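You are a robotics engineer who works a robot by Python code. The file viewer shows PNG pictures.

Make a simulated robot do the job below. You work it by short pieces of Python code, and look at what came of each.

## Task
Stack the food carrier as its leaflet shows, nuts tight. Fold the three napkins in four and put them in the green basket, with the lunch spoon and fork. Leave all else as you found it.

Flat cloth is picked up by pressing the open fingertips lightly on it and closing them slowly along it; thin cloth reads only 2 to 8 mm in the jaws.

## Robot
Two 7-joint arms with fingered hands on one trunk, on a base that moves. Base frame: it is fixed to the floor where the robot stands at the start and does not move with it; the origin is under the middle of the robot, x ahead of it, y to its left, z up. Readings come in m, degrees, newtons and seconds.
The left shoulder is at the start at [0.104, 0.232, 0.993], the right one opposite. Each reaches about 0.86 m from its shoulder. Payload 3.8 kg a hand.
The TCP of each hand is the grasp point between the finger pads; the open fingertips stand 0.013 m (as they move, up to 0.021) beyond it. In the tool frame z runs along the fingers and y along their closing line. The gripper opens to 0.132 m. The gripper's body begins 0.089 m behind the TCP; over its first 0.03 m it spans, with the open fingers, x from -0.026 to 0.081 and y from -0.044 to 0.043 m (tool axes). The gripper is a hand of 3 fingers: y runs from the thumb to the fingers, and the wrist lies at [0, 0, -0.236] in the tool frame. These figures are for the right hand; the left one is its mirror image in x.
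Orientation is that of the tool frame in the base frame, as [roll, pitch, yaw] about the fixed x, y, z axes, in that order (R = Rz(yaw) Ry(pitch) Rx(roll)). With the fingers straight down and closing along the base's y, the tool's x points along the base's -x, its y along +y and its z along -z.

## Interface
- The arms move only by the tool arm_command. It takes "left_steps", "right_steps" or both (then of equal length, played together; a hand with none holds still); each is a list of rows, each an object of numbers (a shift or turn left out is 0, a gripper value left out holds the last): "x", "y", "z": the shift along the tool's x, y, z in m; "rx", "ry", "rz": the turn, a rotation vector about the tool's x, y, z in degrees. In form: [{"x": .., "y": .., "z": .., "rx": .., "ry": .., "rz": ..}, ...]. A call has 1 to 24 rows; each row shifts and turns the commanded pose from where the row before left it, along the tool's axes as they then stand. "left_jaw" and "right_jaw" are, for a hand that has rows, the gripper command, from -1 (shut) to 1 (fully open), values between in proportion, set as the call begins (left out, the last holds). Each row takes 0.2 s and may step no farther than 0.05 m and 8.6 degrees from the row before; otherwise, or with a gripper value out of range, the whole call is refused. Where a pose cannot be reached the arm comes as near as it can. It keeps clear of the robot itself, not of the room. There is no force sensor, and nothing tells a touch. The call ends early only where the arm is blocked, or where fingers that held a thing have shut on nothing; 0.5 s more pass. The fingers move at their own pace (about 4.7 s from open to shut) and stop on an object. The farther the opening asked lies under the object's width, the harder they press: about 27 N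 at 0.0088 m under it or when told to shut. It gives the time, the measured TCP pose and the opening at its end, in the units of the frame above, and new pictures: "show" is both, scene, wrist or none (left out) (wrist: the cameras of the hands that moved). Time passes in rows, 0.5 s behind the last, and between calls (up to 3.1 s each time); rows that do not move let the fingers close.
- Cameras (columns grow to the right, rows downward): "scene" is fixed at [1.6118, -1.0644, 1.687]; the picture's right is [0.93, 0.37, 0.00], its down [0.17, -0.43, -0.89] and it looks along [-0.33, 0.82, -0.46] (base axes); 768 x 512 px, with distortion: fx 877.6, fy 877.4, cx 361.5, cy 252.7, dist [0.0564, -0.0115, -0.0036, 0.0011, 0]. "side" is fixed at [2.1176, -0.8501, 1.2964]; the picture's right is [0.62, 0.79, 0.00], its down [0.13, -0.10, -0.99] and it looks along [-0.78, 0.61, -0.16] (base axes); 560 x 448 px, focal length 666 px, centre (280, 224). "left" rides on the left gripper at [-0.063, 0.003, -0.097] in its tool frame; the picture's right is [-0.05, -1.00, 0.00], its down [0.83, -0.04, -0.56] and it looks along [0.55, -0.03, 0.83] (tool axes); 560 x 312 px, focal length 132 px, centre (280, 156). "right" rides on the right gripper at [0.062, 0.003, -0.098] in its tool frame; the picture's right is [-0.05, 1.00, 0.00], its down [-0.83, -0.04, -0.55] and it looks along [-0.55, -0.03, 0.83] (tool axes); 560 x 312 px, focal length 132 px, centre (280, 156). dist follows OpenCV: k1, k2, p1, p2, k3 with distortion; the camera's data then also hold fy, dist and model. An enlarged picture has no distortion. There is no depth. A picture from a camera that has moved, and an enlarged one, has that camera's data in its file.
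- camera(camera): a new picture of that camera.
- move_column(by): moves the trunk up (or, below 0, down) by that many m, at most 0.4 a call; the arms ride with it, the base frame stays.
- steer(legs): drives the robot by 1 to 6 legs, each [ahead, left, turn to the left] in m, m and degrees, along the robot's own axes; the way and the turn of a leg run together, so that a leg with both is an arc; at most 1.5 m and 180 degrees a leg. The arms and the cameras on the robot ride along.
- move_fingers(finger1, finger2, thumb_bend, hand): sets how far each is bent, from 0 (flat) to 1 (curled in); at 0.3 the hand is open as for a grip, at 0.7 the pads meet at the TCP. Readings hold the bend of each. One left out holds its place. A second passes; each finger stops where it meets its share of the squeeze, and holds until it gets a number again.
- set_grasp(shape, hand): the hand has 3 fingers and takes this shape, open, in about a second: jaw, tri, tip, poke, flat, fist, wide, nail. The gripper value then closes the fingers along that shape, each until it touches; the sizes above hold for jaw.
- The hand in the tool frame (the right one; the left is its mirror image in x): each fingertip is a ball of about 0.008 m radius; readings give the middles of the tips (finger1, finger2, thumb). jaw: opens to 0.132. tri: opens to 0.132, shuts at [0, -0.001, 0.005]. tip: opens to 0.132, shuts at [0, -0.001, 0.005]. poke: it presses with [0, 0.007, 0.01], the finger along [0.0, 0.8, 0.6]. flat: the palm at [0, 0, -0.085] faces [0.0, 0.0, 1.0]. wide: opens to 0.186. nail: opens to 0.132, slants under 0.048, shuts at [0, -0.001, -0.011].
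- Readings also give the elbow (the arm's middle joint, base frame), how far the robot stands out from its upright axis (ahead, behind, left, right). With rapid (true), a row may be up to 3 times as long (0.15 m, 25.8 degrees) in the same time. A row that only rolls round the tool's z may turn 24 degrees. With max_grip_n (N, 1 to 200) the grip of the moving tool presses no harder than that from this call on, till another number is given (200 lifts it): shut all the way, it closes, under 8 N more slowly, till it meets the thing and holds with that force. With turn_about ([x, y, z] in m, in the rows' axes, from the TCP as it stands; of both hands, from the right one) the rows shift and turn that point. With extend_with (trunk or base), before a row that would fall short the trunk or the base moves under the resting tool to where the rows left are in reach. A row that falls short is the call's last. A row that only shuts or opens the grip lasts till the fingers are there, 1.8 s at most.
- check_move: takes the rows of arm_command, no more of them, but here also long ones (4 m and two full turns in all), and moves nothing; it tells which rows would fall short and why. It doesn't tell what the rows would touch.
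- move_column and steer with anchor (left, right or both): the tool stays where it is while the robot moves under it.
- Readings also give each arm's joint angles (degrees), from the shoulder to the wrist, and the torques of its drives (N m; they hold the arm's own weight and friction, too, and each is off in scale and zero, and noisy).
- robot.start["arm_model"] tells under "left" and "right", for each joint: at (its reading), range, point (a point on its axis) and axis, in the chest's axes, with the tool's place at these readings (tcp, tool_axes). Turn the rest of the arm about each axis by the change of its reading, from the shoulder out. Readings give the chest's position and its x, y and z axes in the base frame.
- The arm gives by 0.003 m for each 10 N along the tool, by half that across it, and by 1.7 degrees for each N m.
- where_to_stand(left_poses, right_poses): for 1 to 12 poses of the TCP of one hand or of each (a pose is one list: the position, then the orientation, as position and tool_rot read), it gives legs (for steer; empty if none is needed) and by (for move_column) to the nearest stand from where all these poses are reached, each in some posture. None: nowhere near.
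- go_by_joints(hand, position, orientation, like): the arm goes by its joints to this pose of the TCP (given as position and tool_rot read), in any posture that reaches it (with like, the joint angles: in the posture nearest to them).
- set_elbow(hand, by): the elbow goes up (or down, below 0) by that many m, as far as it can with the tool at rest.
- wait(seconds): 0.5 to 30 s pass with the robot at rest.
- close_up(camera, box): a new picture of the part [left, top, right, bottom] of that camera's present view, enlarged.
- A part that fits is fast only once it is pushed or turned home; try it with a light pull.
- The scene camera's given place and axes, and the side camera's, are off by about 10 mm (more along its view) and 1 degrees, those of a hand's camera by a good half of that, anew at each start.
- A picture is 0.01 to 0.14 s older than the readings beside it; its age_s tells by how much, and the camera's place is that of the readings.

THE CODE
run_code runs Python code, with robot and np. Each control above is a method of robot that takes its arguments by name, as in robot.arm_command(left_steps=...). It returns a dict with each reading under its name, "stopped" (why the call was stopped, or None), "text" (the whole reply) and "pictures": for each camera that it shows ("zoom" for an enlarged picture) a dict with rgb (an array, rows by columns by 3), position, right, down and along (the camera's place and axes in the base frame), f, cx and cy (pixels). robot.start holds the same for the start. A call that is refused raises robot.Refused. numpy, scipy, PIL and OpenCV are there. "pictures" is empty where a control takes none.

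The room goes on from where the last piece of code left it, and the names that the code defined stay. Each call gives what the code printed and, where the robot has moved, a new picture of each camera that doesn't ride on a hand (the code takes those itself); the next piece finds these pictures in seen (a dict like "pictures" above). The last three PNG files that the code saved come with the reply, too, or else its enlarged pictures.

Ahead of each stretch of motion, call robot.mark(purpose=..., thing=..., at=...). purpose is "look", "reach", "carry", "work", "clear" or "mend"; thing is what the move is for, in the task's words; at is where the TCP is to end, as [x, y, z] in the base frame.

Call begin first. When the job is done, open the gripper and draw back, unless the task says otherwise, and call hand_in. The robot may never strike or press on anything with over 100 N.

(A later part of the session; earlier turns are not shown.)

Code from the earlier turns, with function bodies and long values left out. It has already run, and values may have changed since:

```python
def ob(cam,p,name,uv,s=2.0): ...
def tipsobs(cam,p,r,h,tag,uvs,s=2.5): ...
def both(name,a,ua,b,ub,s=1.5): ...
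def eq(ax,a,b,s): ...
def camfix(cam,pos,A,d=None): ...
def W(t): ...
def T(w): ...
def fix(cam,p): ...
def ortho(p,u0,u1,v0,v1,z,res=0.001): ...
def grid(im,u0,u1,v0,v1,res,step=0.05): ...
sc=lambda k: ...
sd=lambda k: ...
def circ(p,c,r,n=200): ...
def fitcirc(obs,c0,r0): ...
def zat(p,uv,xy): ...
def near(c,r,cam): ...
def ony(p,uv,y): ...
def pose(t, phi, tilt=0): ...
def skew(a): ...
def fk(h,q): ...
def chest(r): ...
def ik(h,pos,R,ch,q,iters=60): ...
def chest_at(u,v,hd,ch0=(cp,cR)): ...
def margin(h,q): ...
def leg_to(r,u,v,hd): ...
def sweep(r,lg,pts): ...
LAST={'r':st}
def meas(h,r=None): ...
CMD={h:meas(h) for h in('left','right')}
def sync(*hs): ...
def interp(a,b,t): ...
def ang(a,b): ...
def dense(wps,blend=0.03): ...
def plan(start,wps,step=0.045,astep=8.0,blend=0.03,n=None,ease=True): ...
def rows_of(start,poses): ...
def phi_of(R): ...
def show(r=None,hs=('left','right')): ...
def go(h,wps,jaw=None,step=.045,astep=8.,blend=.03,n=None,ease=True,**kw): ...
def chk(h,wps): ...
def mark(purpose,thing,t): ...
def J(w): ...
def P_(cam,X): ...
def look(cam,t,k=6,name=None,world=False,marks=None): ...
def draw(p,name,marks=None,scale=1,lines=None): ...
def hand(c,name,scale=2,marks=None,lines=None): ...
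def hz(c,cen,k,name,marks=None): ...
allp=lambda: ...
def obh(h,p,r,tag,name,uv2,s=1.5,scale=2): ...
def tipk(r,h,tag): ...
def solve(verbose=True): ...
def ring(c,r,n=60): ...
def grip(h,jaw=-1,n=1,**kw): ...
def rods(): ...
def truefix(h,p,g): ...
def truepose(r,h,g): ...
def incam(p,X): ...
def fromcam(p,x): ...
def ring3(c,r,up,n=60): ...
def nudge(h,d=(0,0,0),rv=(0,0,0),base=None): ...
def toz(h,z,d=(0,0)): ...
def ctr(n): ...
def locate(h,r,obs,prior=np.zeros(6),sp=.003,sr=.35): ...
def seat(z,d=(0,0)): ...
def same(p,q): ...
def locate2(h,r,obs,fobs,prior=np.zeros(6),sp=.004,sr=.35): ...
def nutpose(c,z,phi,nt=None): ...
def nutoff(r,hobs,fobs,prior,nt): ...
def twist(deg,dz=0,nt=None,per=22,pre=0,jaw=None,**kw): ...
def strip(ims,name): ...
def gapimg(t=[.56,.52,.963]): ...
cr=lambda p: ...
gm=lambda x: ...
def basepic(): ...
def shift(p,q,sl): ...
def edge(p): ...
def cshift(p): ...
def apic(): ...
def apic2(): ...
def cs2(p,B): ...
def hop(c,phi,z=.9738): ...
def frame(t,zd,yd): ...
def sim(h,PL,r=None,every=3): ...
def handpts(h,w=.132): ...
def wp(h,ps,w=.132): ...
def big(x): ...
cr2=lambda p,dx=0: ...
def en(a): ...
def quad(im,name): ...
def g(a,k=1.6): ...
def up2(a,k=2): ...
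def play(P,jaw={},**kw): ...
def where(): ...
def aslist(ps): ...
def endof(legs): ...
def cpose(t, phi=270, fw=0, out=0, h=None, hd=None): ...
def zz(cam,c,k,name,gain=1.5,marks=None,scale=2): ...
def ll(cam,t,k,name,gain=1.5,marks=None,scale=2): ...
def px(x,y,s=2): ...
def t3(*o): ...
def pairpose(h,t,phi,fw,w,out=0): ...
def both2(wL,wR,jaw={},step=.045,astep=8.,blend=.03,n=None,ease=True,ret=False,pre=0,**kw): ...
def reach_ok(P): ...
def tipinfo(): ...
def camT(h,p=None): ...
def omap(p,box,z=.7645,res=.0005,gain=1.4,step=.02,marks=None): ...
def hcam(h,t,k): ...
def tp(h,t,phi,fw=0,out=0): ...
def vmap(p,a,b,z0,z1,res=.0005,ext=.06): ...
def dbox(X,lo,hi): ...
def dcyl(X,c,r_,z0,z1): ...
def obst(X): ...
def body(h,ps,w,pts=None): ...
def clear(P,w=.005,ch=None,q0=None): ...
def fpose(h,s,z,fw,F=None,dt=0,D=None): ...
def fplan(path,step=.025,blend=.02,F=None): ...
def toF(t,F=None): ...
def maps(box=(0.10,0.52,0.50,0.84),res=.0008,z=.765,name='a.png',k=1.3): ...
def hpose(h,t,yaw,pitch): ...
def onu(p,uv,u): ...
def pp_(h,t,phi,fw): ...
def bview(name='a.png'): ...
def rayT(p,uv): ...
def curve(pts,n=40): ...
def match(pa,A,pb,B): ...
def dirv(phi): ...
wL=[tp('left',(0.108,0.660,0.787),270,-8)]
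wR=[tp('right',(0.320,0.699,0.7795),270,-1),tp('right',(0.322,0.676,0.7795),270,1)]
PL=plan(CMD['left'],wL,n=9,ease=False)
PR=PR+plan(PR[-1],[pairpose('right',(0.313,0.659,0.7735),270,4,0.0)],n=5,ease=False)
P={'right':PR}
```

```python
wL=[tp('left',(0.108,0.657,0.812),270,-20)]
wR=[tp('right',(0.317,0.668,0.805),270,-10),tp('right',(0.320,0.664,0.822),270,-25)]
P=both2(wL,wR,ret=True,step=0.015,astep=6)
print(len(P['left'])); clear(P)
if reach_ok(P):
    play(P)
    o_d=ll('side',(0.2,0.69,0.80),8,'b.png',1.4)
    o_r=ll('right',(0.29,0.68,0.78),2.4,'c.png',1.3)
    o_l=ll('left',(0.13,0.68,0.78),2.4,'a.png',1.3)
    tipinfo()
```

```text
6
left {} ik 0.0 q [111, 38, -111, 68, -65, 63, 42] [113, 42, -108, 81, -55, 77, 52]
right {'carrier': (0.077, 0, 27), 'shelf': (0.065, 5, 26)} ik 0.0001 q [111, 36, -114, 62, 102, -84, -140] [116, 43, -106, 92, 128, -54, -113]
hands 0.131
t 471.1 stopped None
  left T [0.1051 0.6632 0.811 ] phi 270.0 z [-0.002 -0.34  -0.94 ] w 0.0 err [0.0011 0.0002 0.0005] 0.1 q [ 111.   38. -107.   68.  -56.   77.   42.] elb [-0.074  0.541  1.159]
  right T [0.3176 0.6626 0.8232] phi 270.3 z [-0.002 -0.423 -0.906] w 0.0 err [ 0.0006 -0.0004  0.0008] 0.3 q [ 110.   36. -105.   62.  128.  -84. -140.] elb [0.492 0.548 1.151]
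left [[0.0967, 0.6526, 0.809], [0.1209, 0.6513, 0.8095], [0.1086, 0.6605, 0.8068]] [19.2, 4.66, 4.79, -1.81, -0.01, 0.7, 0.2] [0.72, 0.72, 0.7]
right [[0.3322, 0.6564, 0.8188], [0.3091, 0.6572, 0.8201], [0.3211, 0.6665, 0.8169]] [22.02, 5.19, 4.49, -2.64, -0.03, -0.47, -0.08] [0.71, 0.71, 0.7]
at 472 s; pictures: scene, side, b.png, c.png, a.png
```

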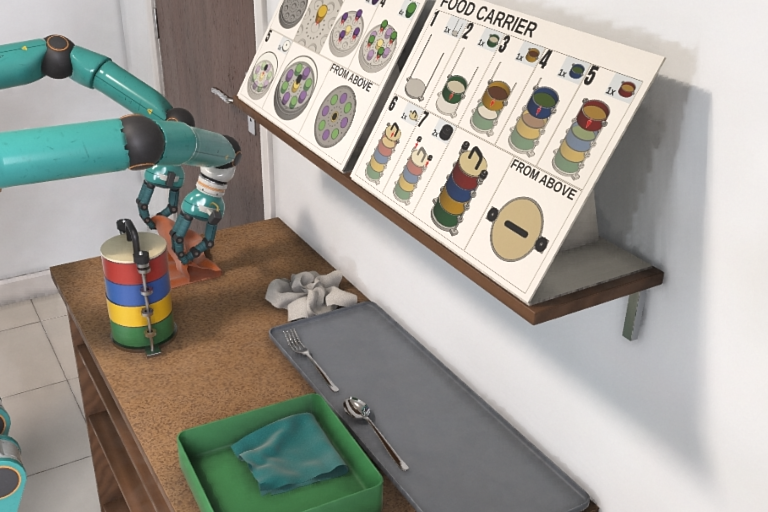

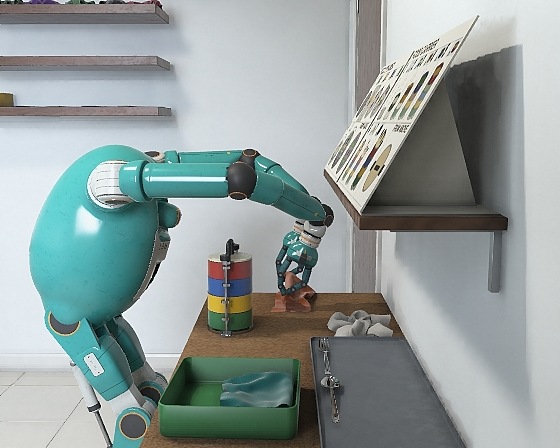

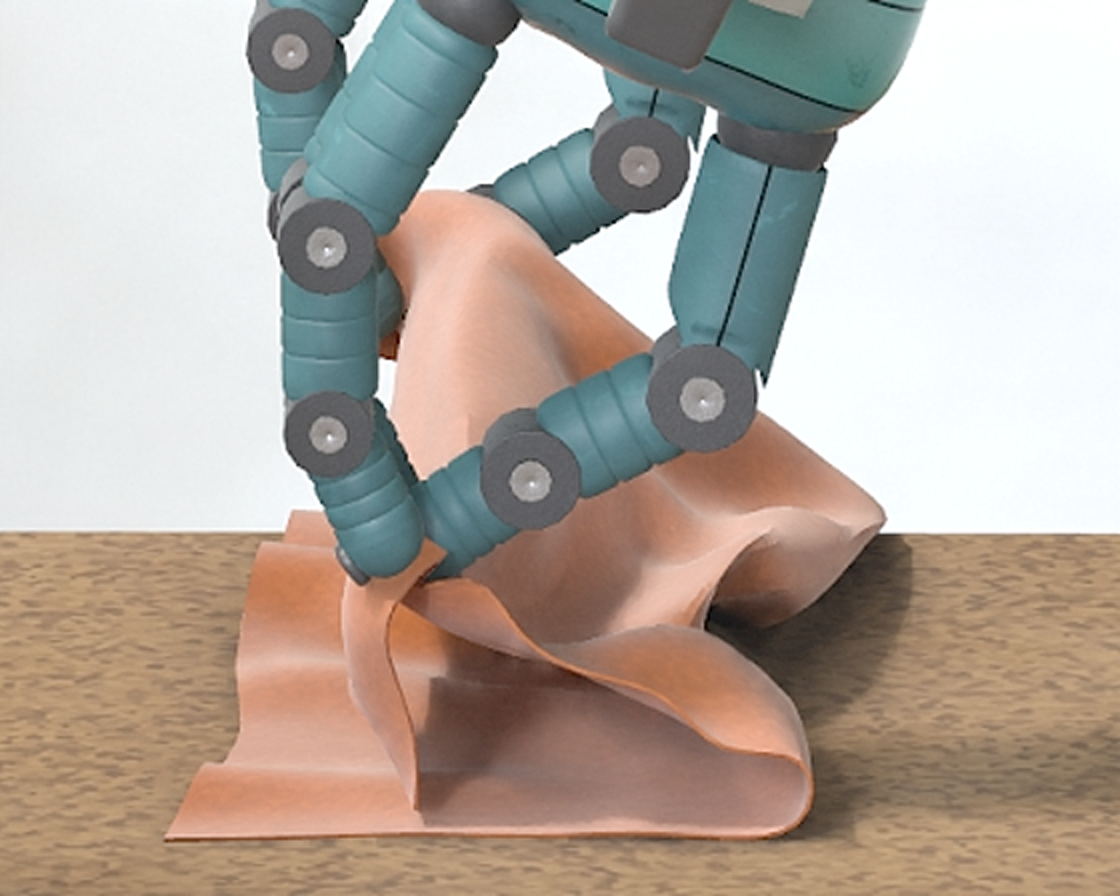

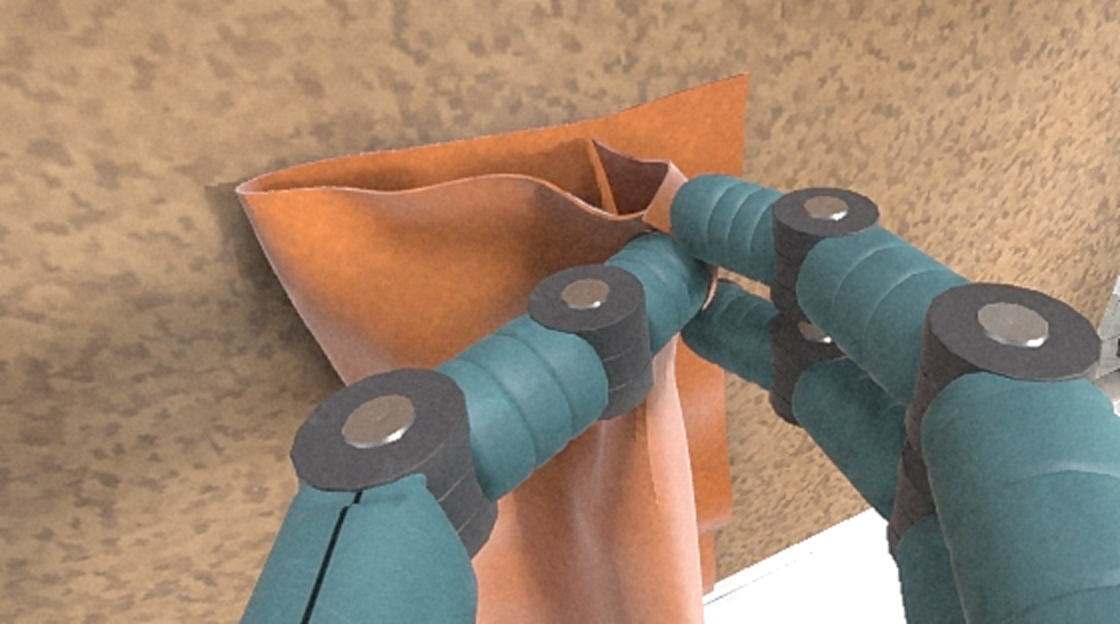

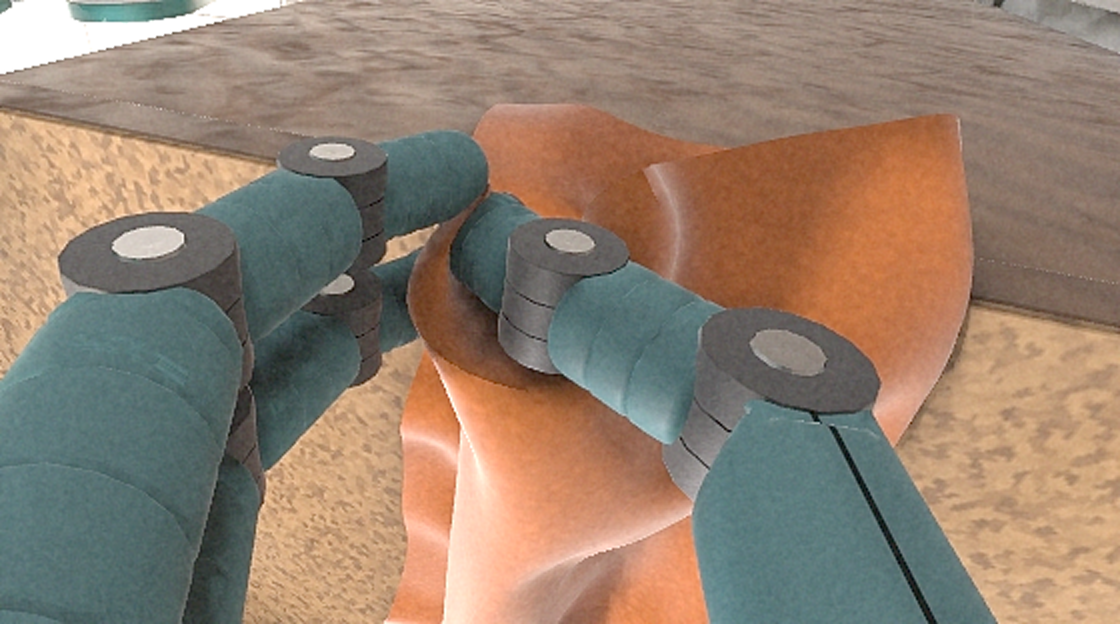

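```python
wL=[tp('left',(0.108,0.645,0.805),270,-22),tp('left',(0.108,0.650,0.797),270,-22)]
wR=[tp('right',(0.320,0.640,0.824),270,-30),tp('right',(0.320,0.641,0.815),270,-32),tp('right',(0.320,0.660,0.809),270,-32)]
PR=plan(CMD['right'],wR[:1],n=3); PR+=plan(PR[-1],wR[1:2],n=2,ease=False); PR+=plan(PR[-1],wR[2:],n=3,ease=False)
PL=plan(CMD['left'],wL[:1],n=3); PL+=plan(PL[-1],wL[1:],n=5,ease=False)
P={'left':PL,'right':PR}; clear(P)
if reach_ok(P):
    play(P)
    o_d=ll('side',(0.2,0.69,0.80),8,'b.png',1.4)
    o_r=ll('right',(0.29,0.68,0.78),2.4,'c.png',1.3)
```

```text
left {} ik 0.0001 q [109, 37, -108, 67, -55, 77, 41] [111, 38, -107, 69, -55, 78, 42]
right {'carrier': (0.068, 7, 33), 'shelf': (0.067, 0, 26)} ik 0.0002 q [107, 30, -105, 49, 128, -92, -146] [110, 36, -105, 63, 131, -85, -139]
hands 0.137
t 473.7 stopped None
  left T [0.1045 0.6561 0.7963] phi 270.0 z [-0.004 -0.376 -0.927] w 0.0 err [0.0005 0.0001 0.0008] 0.2 q [ 109.   37. -107.   66.  -55.   78.   41.] elb [-0.07   0.541  1.147]
  right T [0.317  0.6591 0.8098] phi 270.4 z [-0.    -0.525 -0.851] w 0.0 err [-0.      0.0001  0.0004] 0.5 q [ 107.   30. -105.   50.  131.  -92. -146.] elb [0.466 0.549 1.122]
at 474 s; pictures: scene, side, b.png, c.png
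```

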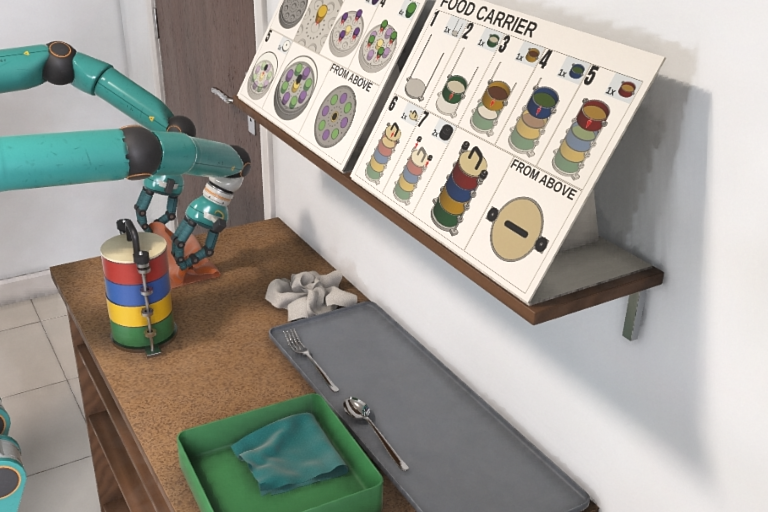

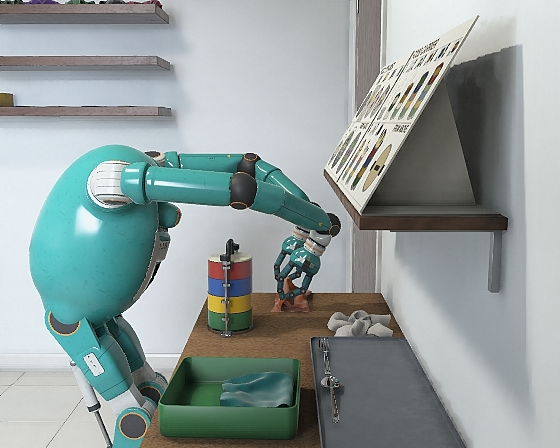

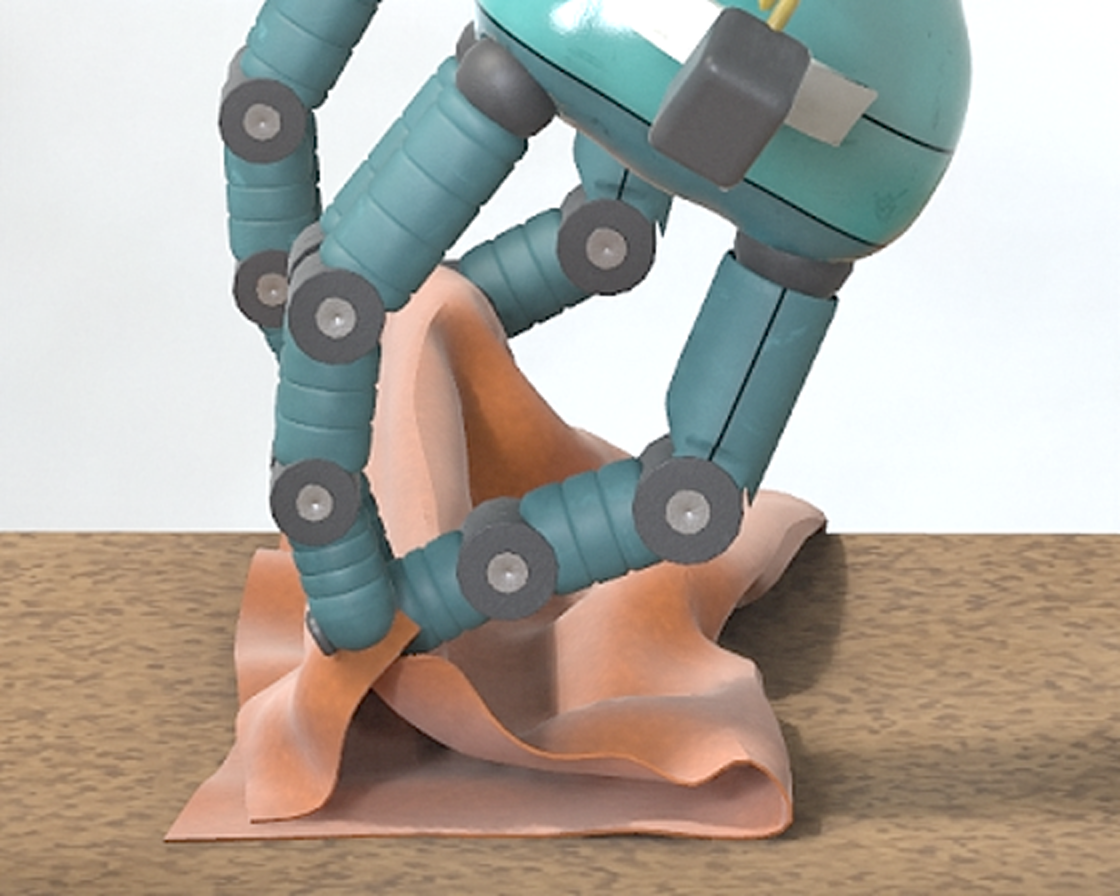

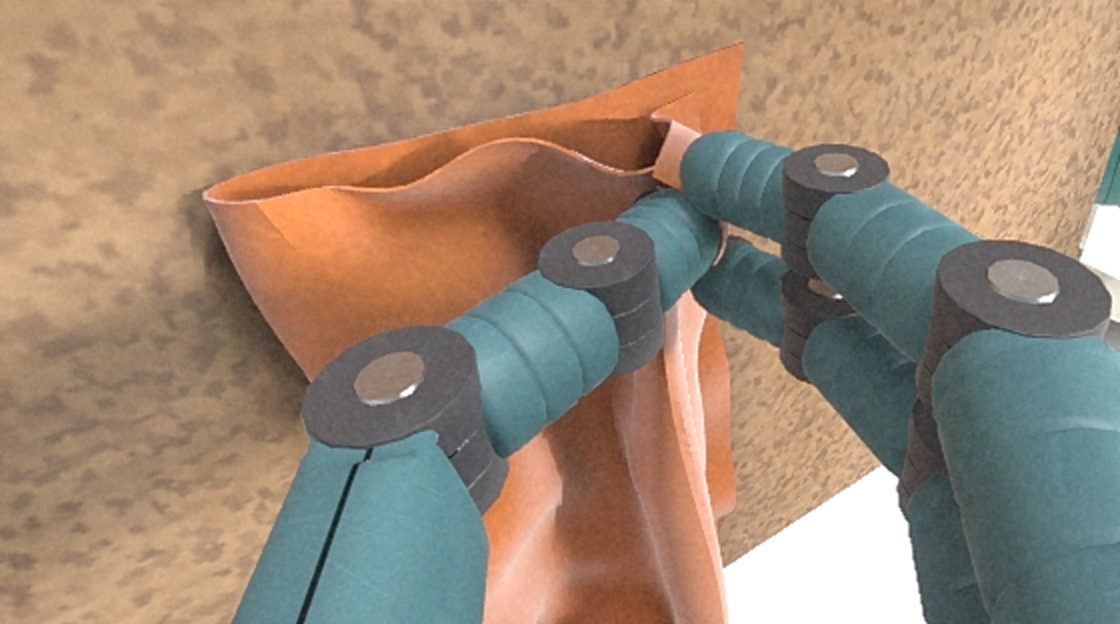

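```python
wL=[tp('left',(0.108,0.656,0.783),270,-14)]
wR=[tp('right',(0.320,0.674,0.798),270,-22),tp('right',(0.320,0.683,0.782),270,-5)]
P=both2(wL,wR,ret=True,step=0.012,astep=6,blend=0.008); print(len(P['left'])); clear(P)
if reach_ok(P):
    play(P)
    o_d=ll('side',(0.2,0.69,0.80),8,'b.png',1.4)
    o_r=ll('right',(0.29,0.68,0.78),2.4,'c.png',1.3)
    maps((0.04,0.42,0.56,0.80),res=0.0007)
```

```text
6
left {} ik 0.0001 q [109, 37, -110, 67, -61, 68, 42] [111, 40, -108, 75, -56, 77, 47]
right {'carrier': (0.074, 0, 33), 'shelf': (0.079, 1, 26)} ik 0.0 q [107, 31, -112, 52, 112, -89, -145] [114, 41, -106, 81, 130, -59, -125]
hands 0.136
t 475.5 stopped None
  left T [0.1047 0.6616 0.782 ] phi 269.8 z [-0.003 -0.247 -0.969] w 0.0 err [ 0.0007 -0.0004  0.0005] 0.4 q [ 111.   40. -109.   75.  -61.   68.   47.] elb [-0.084  0.539  1.157]
  right T [0.3171 0.6817 0.7831] phi 270.1 z [-0.003 -0.085 -0.996] w 0.0 err [ 0.0001 -0.0003  0.0007] 0.2 q [ 114.   41. -112.   82.  112.  -59. -125.] elb [0.517 0.542 1.175]
at 476 s; pictures: scene, side, b.png, c.png, a.png
```

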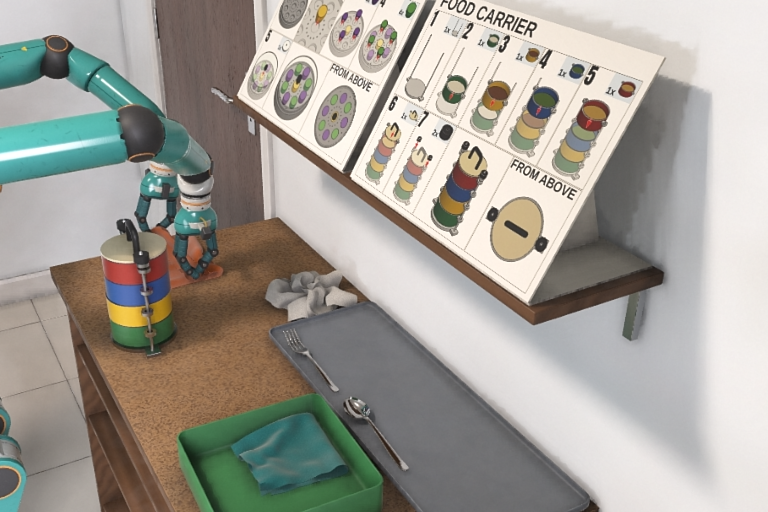

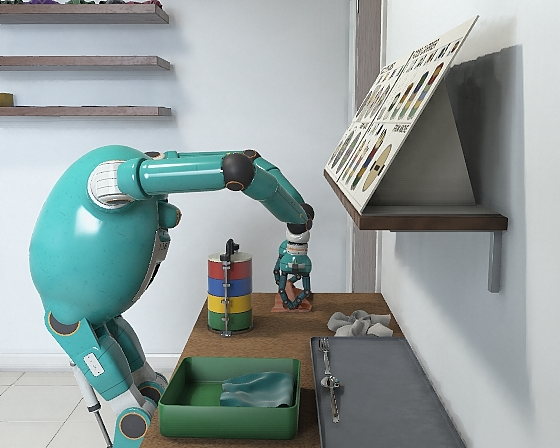

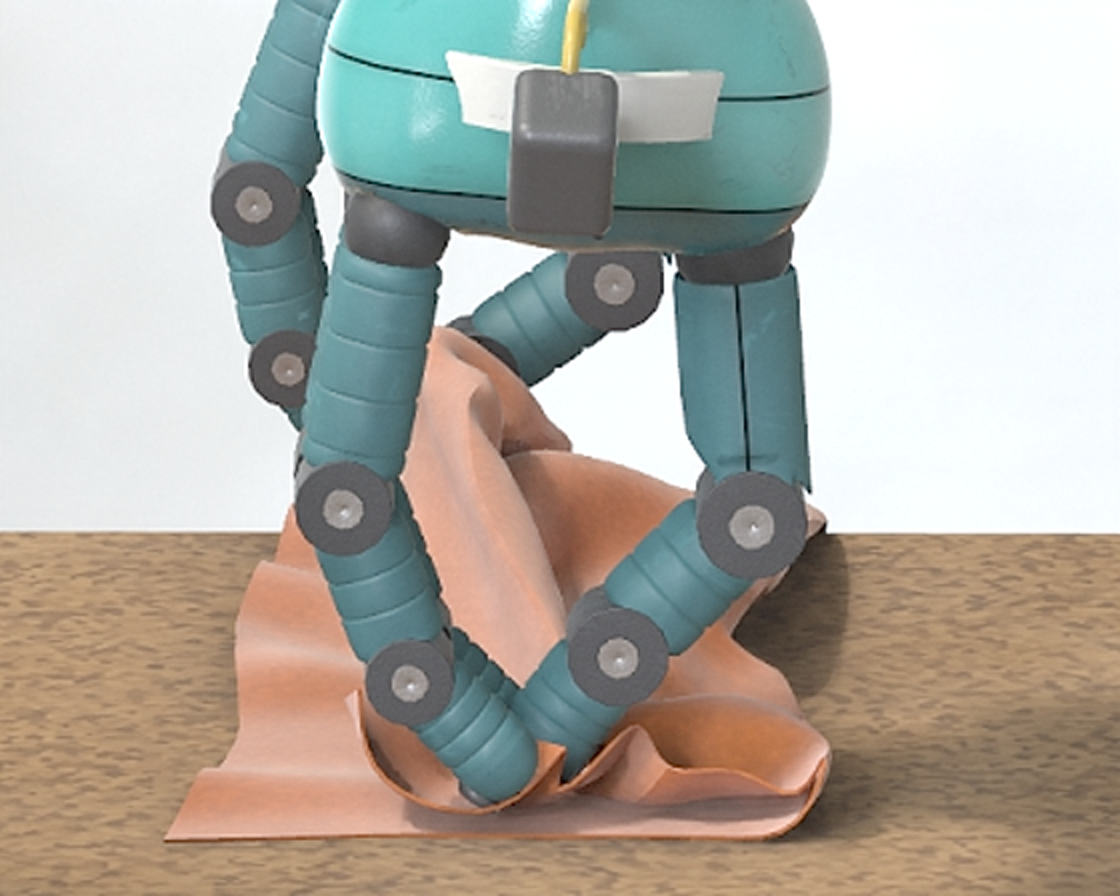

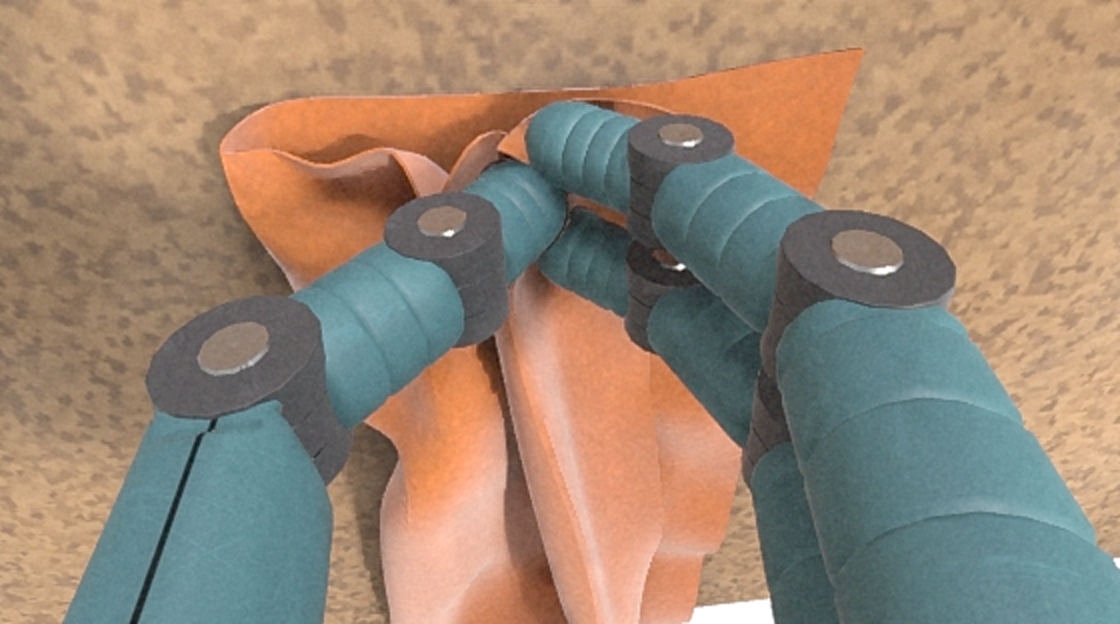

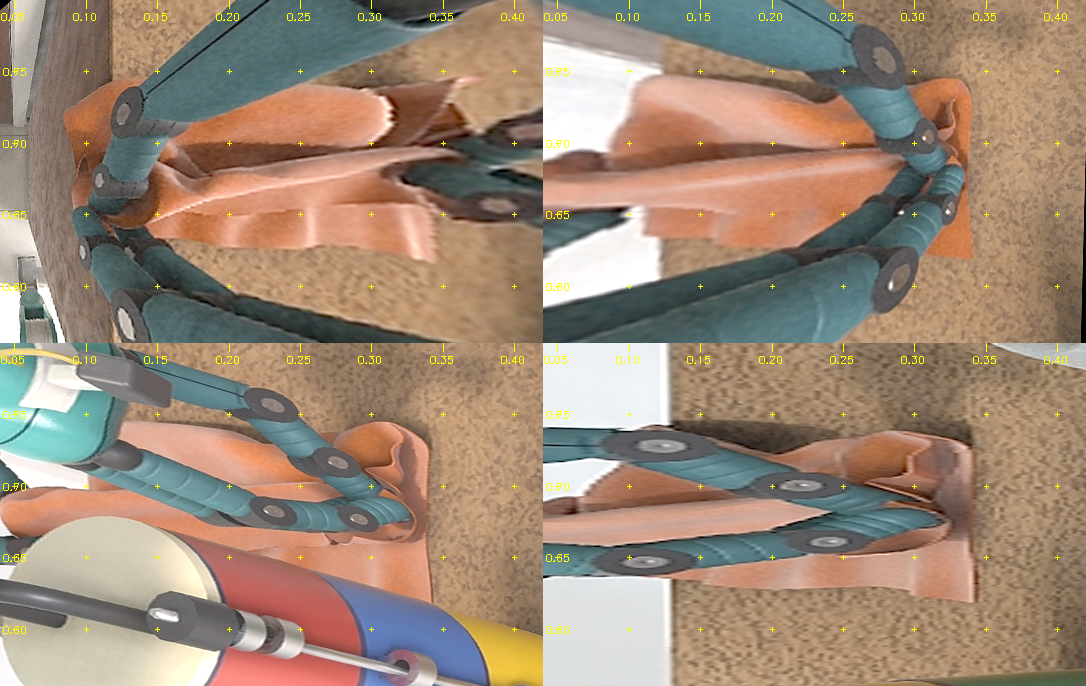

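```python
mark('work','orange napkin',(0.321,0.675,0.78))
PL=plan(CMD['left'],[tp('left',(0.106,0.638,0.782),270,-22)],n=7,ease=False)
PR=plan(CMD['right'],[pairpose('right',(0.321,0.673,0.7735),270,0,0.004)],n=1,ease=False)
PR+=plan(PR[-1],[pairpose('right',(0.323,0.653,0.7735),270,8,0.03)],n=6,ease=False)
P={'left':PL,'right':PR}
if reach_ok(P):
    play(P,{'right':J(0.03)})
    o_d=ll('side',(0.2,0.69,0.80),8,'b.png',1.4)
    o_s=ll('scene',(0.2,0.70,0.79),7,'c.png',1.3,scale=1.5)
    maps((0.04,0.42,0.56,0.80),res=0.0007); tipinfo()
```

```text
t 477.4 stopped None
  left T [0.1027 0.6439 0.7807] phi 270.1 z [ 0.001 -0.376 -0.927] w 0.0 err [ 0.0007 -0.0001  0.0002] 0.1 q [ 108.   38. -108.   70.  -56.   75.   43.] elb [-0.077  0.54   1.141]
  right T [0.3199 0.6738 0.7826] phi 270.0 z [-0.005  0.137 -0.99 ] w 0.0289 err [-0.0001 -0.0002  0.0005] 0.3 q [ 120.   44. -120.   98.   93.  -46. -104.] elb [0.523 0.535 1.209]
left [[0.0942, 0.633, 0.7785], [0.1185, 0.6319, 0.7794], [0.1062, 0.6409, 0.7764]] [18.48, 4.03, 5.64, -1.37, 0.28, 0.48, 0.14] [0.72, 0.72, 0.7]
right [[0.3344, 0.6539, 0.7746], [0.3113, 0.6536, 0.7736], [0.3224, 0.6991, 0.7817]] [19.6, 3.55, 5.32, -1.93, -0.12, 0.06, -0.02] [0.61, 0.61, 0.61]
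at 477 s; pictures: scene, side, b.png, c.png, a.png
```

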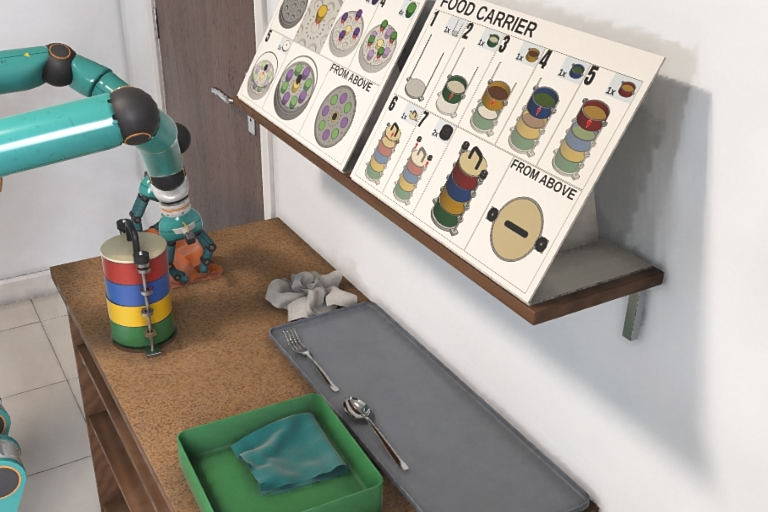

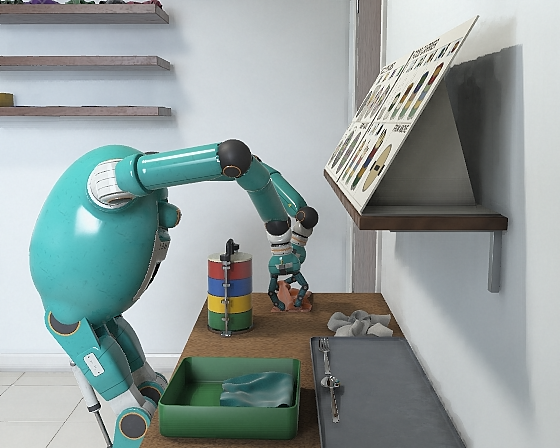

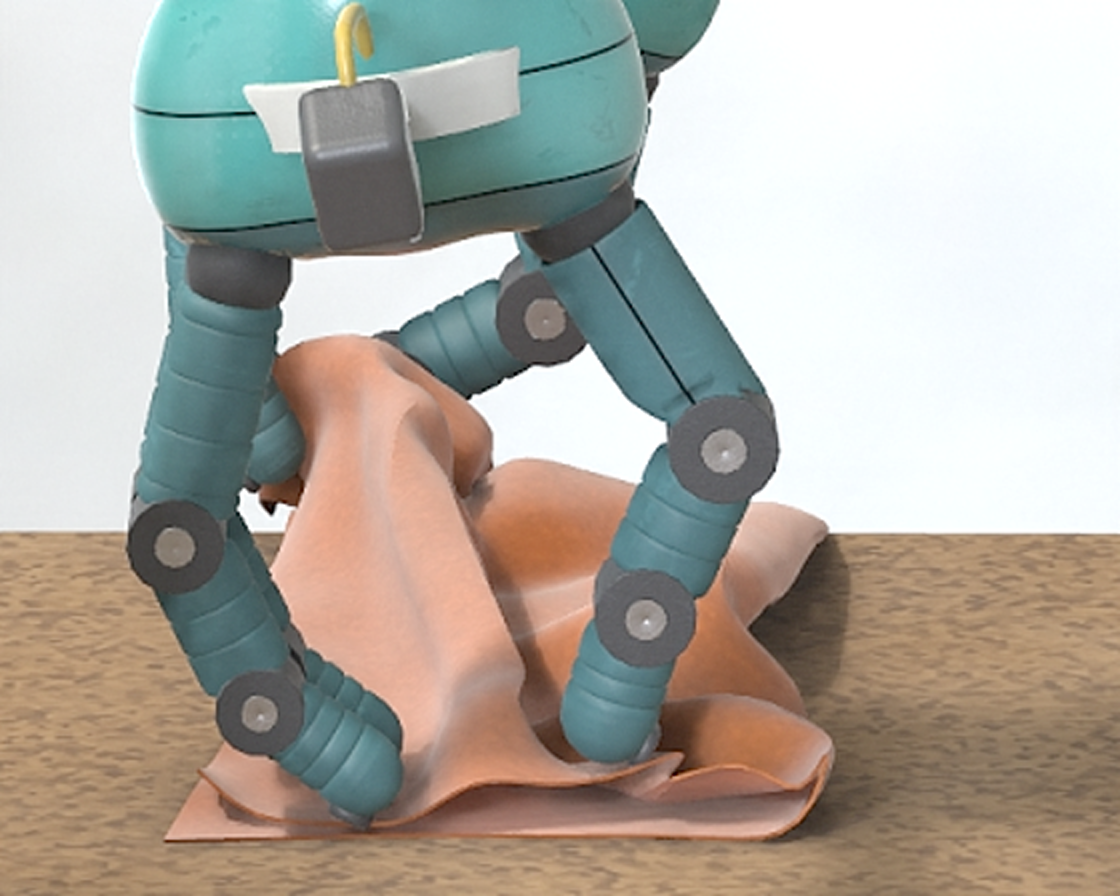

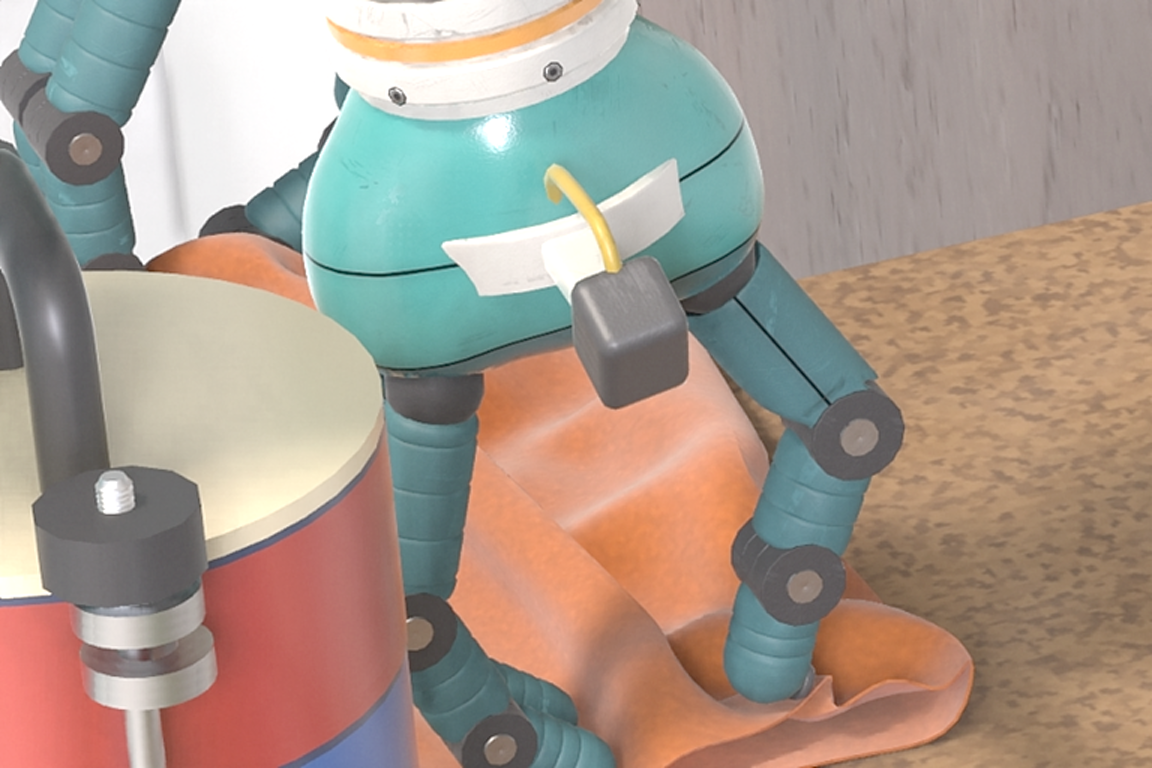

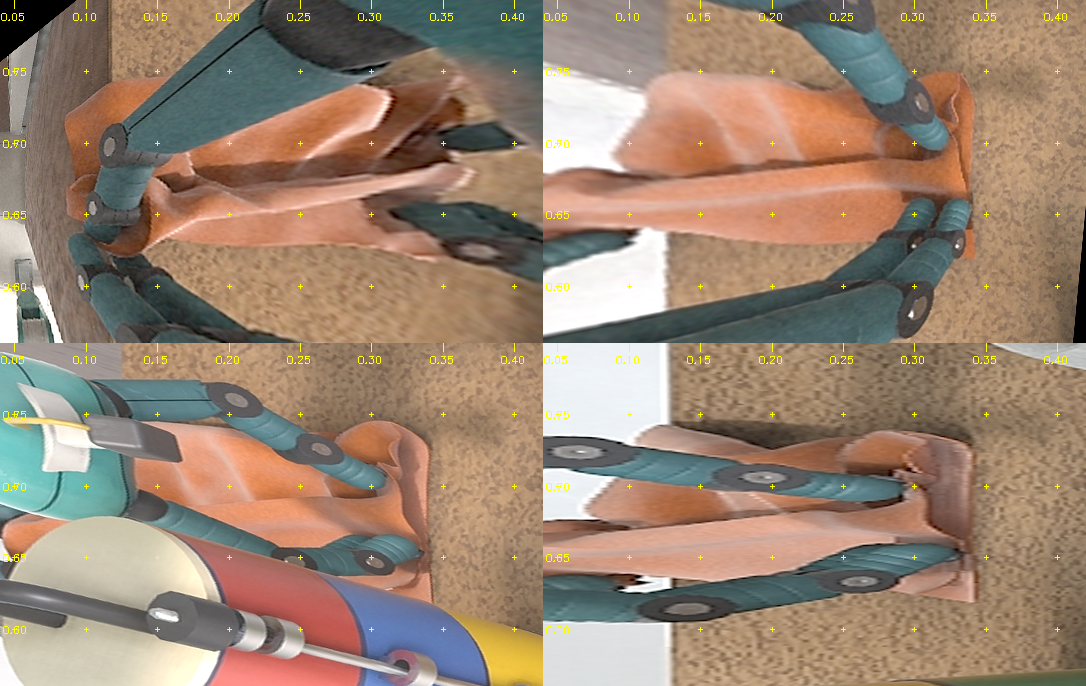

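```python
PL=plan(CMD['left'],[pairpose('left',(0.104,0.624,0.779),270,0,0.045)],n=9,ease=False)
PR=plan(CMD['right'],[pairpose('right',(0.323,0.653,0.7735),270,4.5,0.036)],n=1,ease=False)
PR+=plan(PR[-1],[pairpose('right',(0.323,0.653,0.7735),270,1.5,0.078)],n=8,ease=False)
P={'left':PL,'right':PR}
if reach_ok(P):
    play(P,{'right':J(0.078),'left':J(0.045)})
    o_d=ll('side',(0.2,0.69,0.80),8,'b.png',1.4)
    o_l=ll('left',(0.13,0.68,0.77),2.2,'c.png',1.3)
    maps((0.04,0.42,0.56,0.80),res=0.0007); tipinfo()
```

```text
t 479.7 stopped None
  left T [0.1005 0.6603 0.7824] phi 270.1 z [ 0.002 -0.002 -1.   ] w 0.0454 err [ 0.0005 -0.0002 -0.0001] 0.2 q [ 117.   45. -116.   93.  -76.   52.   64.] elb [-0.103  0.53   1.195]
  right T [0.32   0.6982 0.7808] phi 270.2 z [-0.005  0.024 -1.   ] w 0.0351 err [ 0.     -0.0007  0.0007] 0.4 q [ 115.   42. -115.   84.  106.  -53. -120.] elb [0.519 0.54  1.183]
left [[0.0922, 0.6233, 0.7789], [0.1161, 0.624, 0.7785], [0.1042, 0.6865, 0.7801]] [17.45, 4.05, 6.08, -1.77, 0.21, 0.27, 0.05] [0.56, 0.56, 0.56]
right [[0.3356, 0.6715, 0.7765], [0.3112, 0.6751, 0.7759], [0.3227, 0.7201, 0.778]] [21.7, 4.29, 4.78, -1.92, -0.12, 0.13, 0.0] [0.58, 0.61, 0.61]
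at 480 s; pictures: scene, side, b.png, c.png, a.png
```

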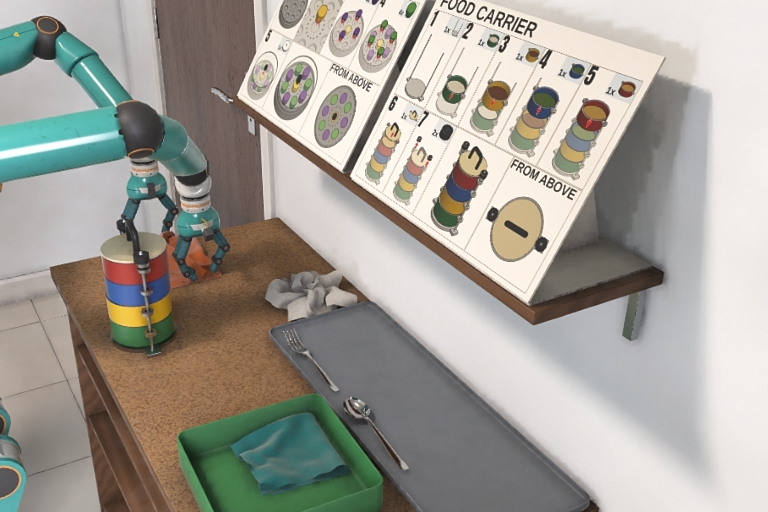

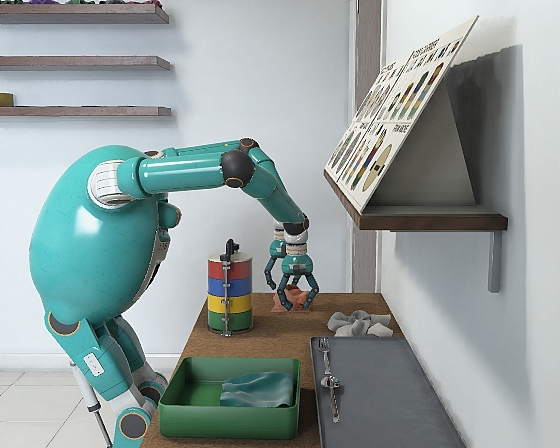

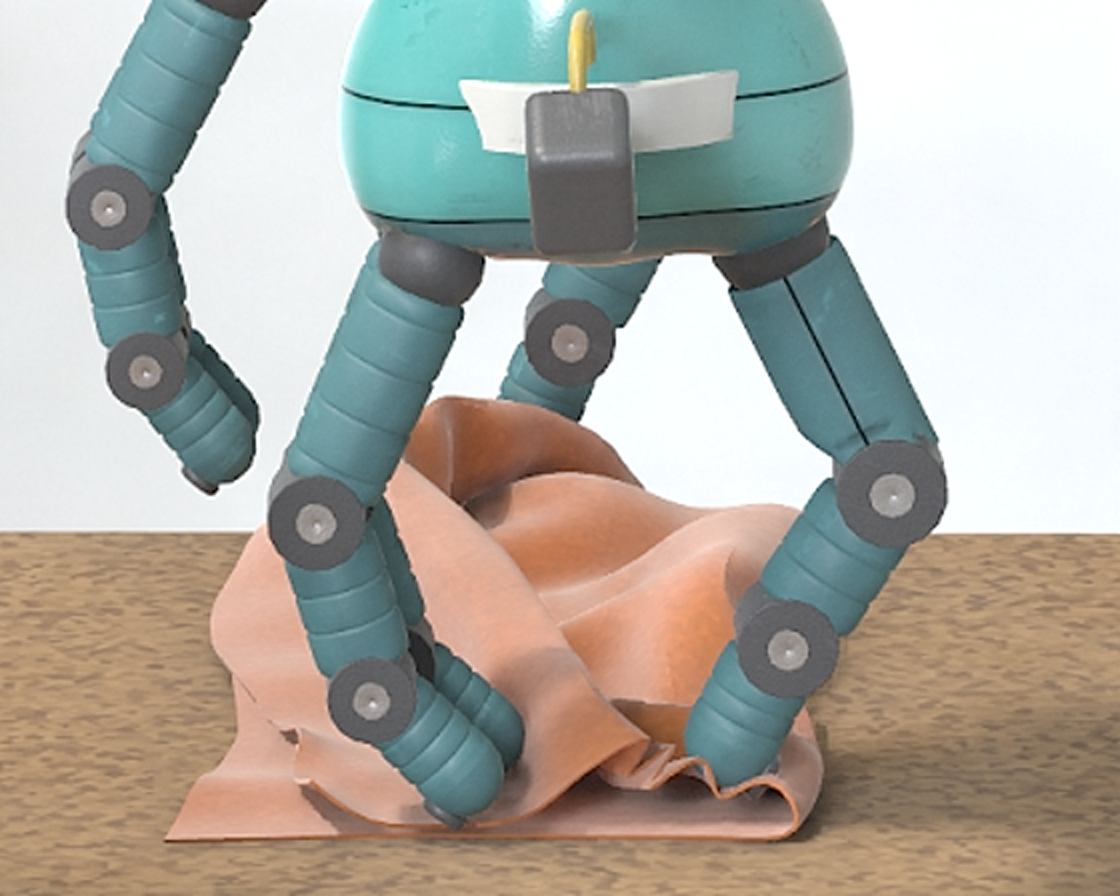

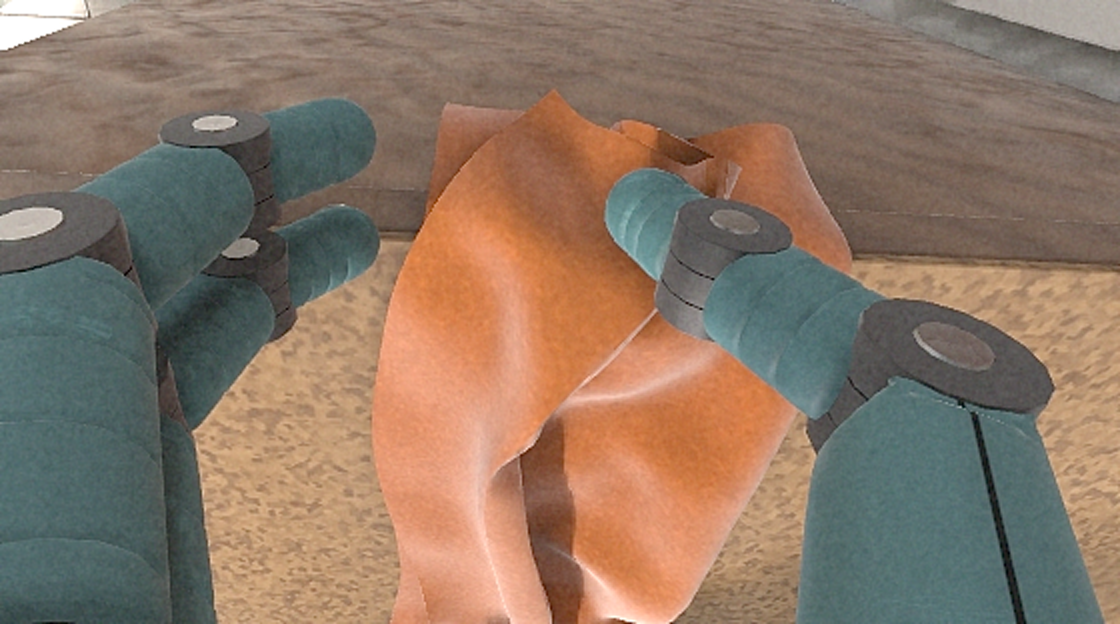

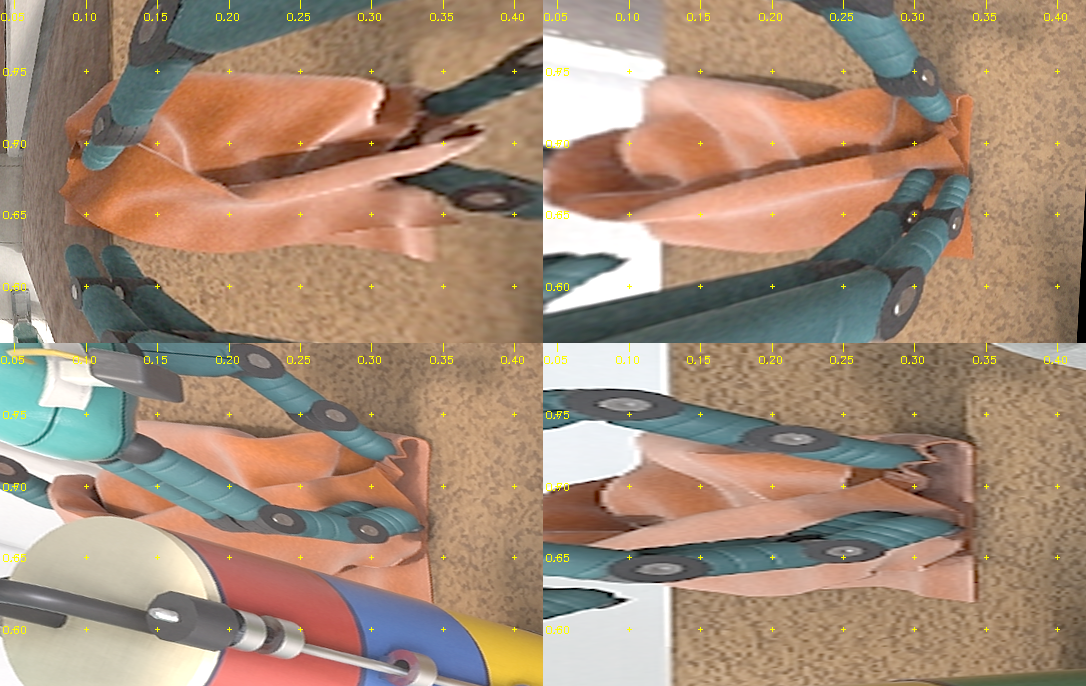

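```python
print(LAST['r']['text'][-1500:])
c=robot.camera(camera='right'); print(c['text'][:600]); print([k for k in c])
o_r=ll('right',(0.29,0.69,0.77),2.4,'c.png',1.3)
o_s=ll('scene',(0.2,0.70,0.78),7,'b.png',1.3,scale=1.5)
```

```text
time: 479.7
left_position: [0.4944, 0.449, 0.7824]
left_tool_rot: [179.9, -0.1, -39.0]
left_width: 0.0454
left_shape: jaw
left_bend: [0.56, 0.56, 0.56]
left_fingertips: [[-0.0124, 0.0309, 0.005], [0.0115, 0.0303, 0.0055], [-0.0003, -0.0323, 0.0037]]
left_joint angles: [117.1, 44.7, -116.2, 92.9, -75.9, 52.3, 63.9]
left_joint torques: [17.45, 4.05, 6.08, -1.77, 0.21, 0.27, 0.05]
left_elbow: [0.254, 0.476, 1.195]
right_position: [0.6887, 0.34, 0.7808]
right_tool_rot: [-178.6, 0.3, -38.9]
right_width: 0.0351
right_shape: jaw
right_bend: [0.58, 0.61, 0.61]
right_fingertips: [[0.0125, 0.0278, 0.0032], [-0.0119, 0.0242, 0.004], [-0.0002, -0.0208, 0.0029]]
right_joint angles: [115.4, 41.9, -114.8, 84.5, 106.0, -53.4, -120.5]
right_joint torques: [21.7, 4.29, 4.78, -1.92, -0.12, 0.13, 0.0]
right_elbow: [0.7431, 0.0921, 1.183]
left joints allow a turn about the tool's z of: [230.0, -130.0]
right joints allow a turn about the tool's z of: [310.0, -50.0]
trunk travel left (down, up): [-0.425, 0.056]
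robot x, y, heading: [0.2684, -0.017, 51.3]
stands out: [0.61, 0.28, 0.39, 0.38]
chest position: [0.2813, 0.0018, 1.1281]
chest axes: [[0.5858, 0.7344, -0.3427], [-0.7818, 0.6235, -0.0001], [0.2136, 0.268, 0.9394]]
taken
['stopped', 'text', 'taken', 'pictures']
at 480 s; pictures: c.png, b.png
```

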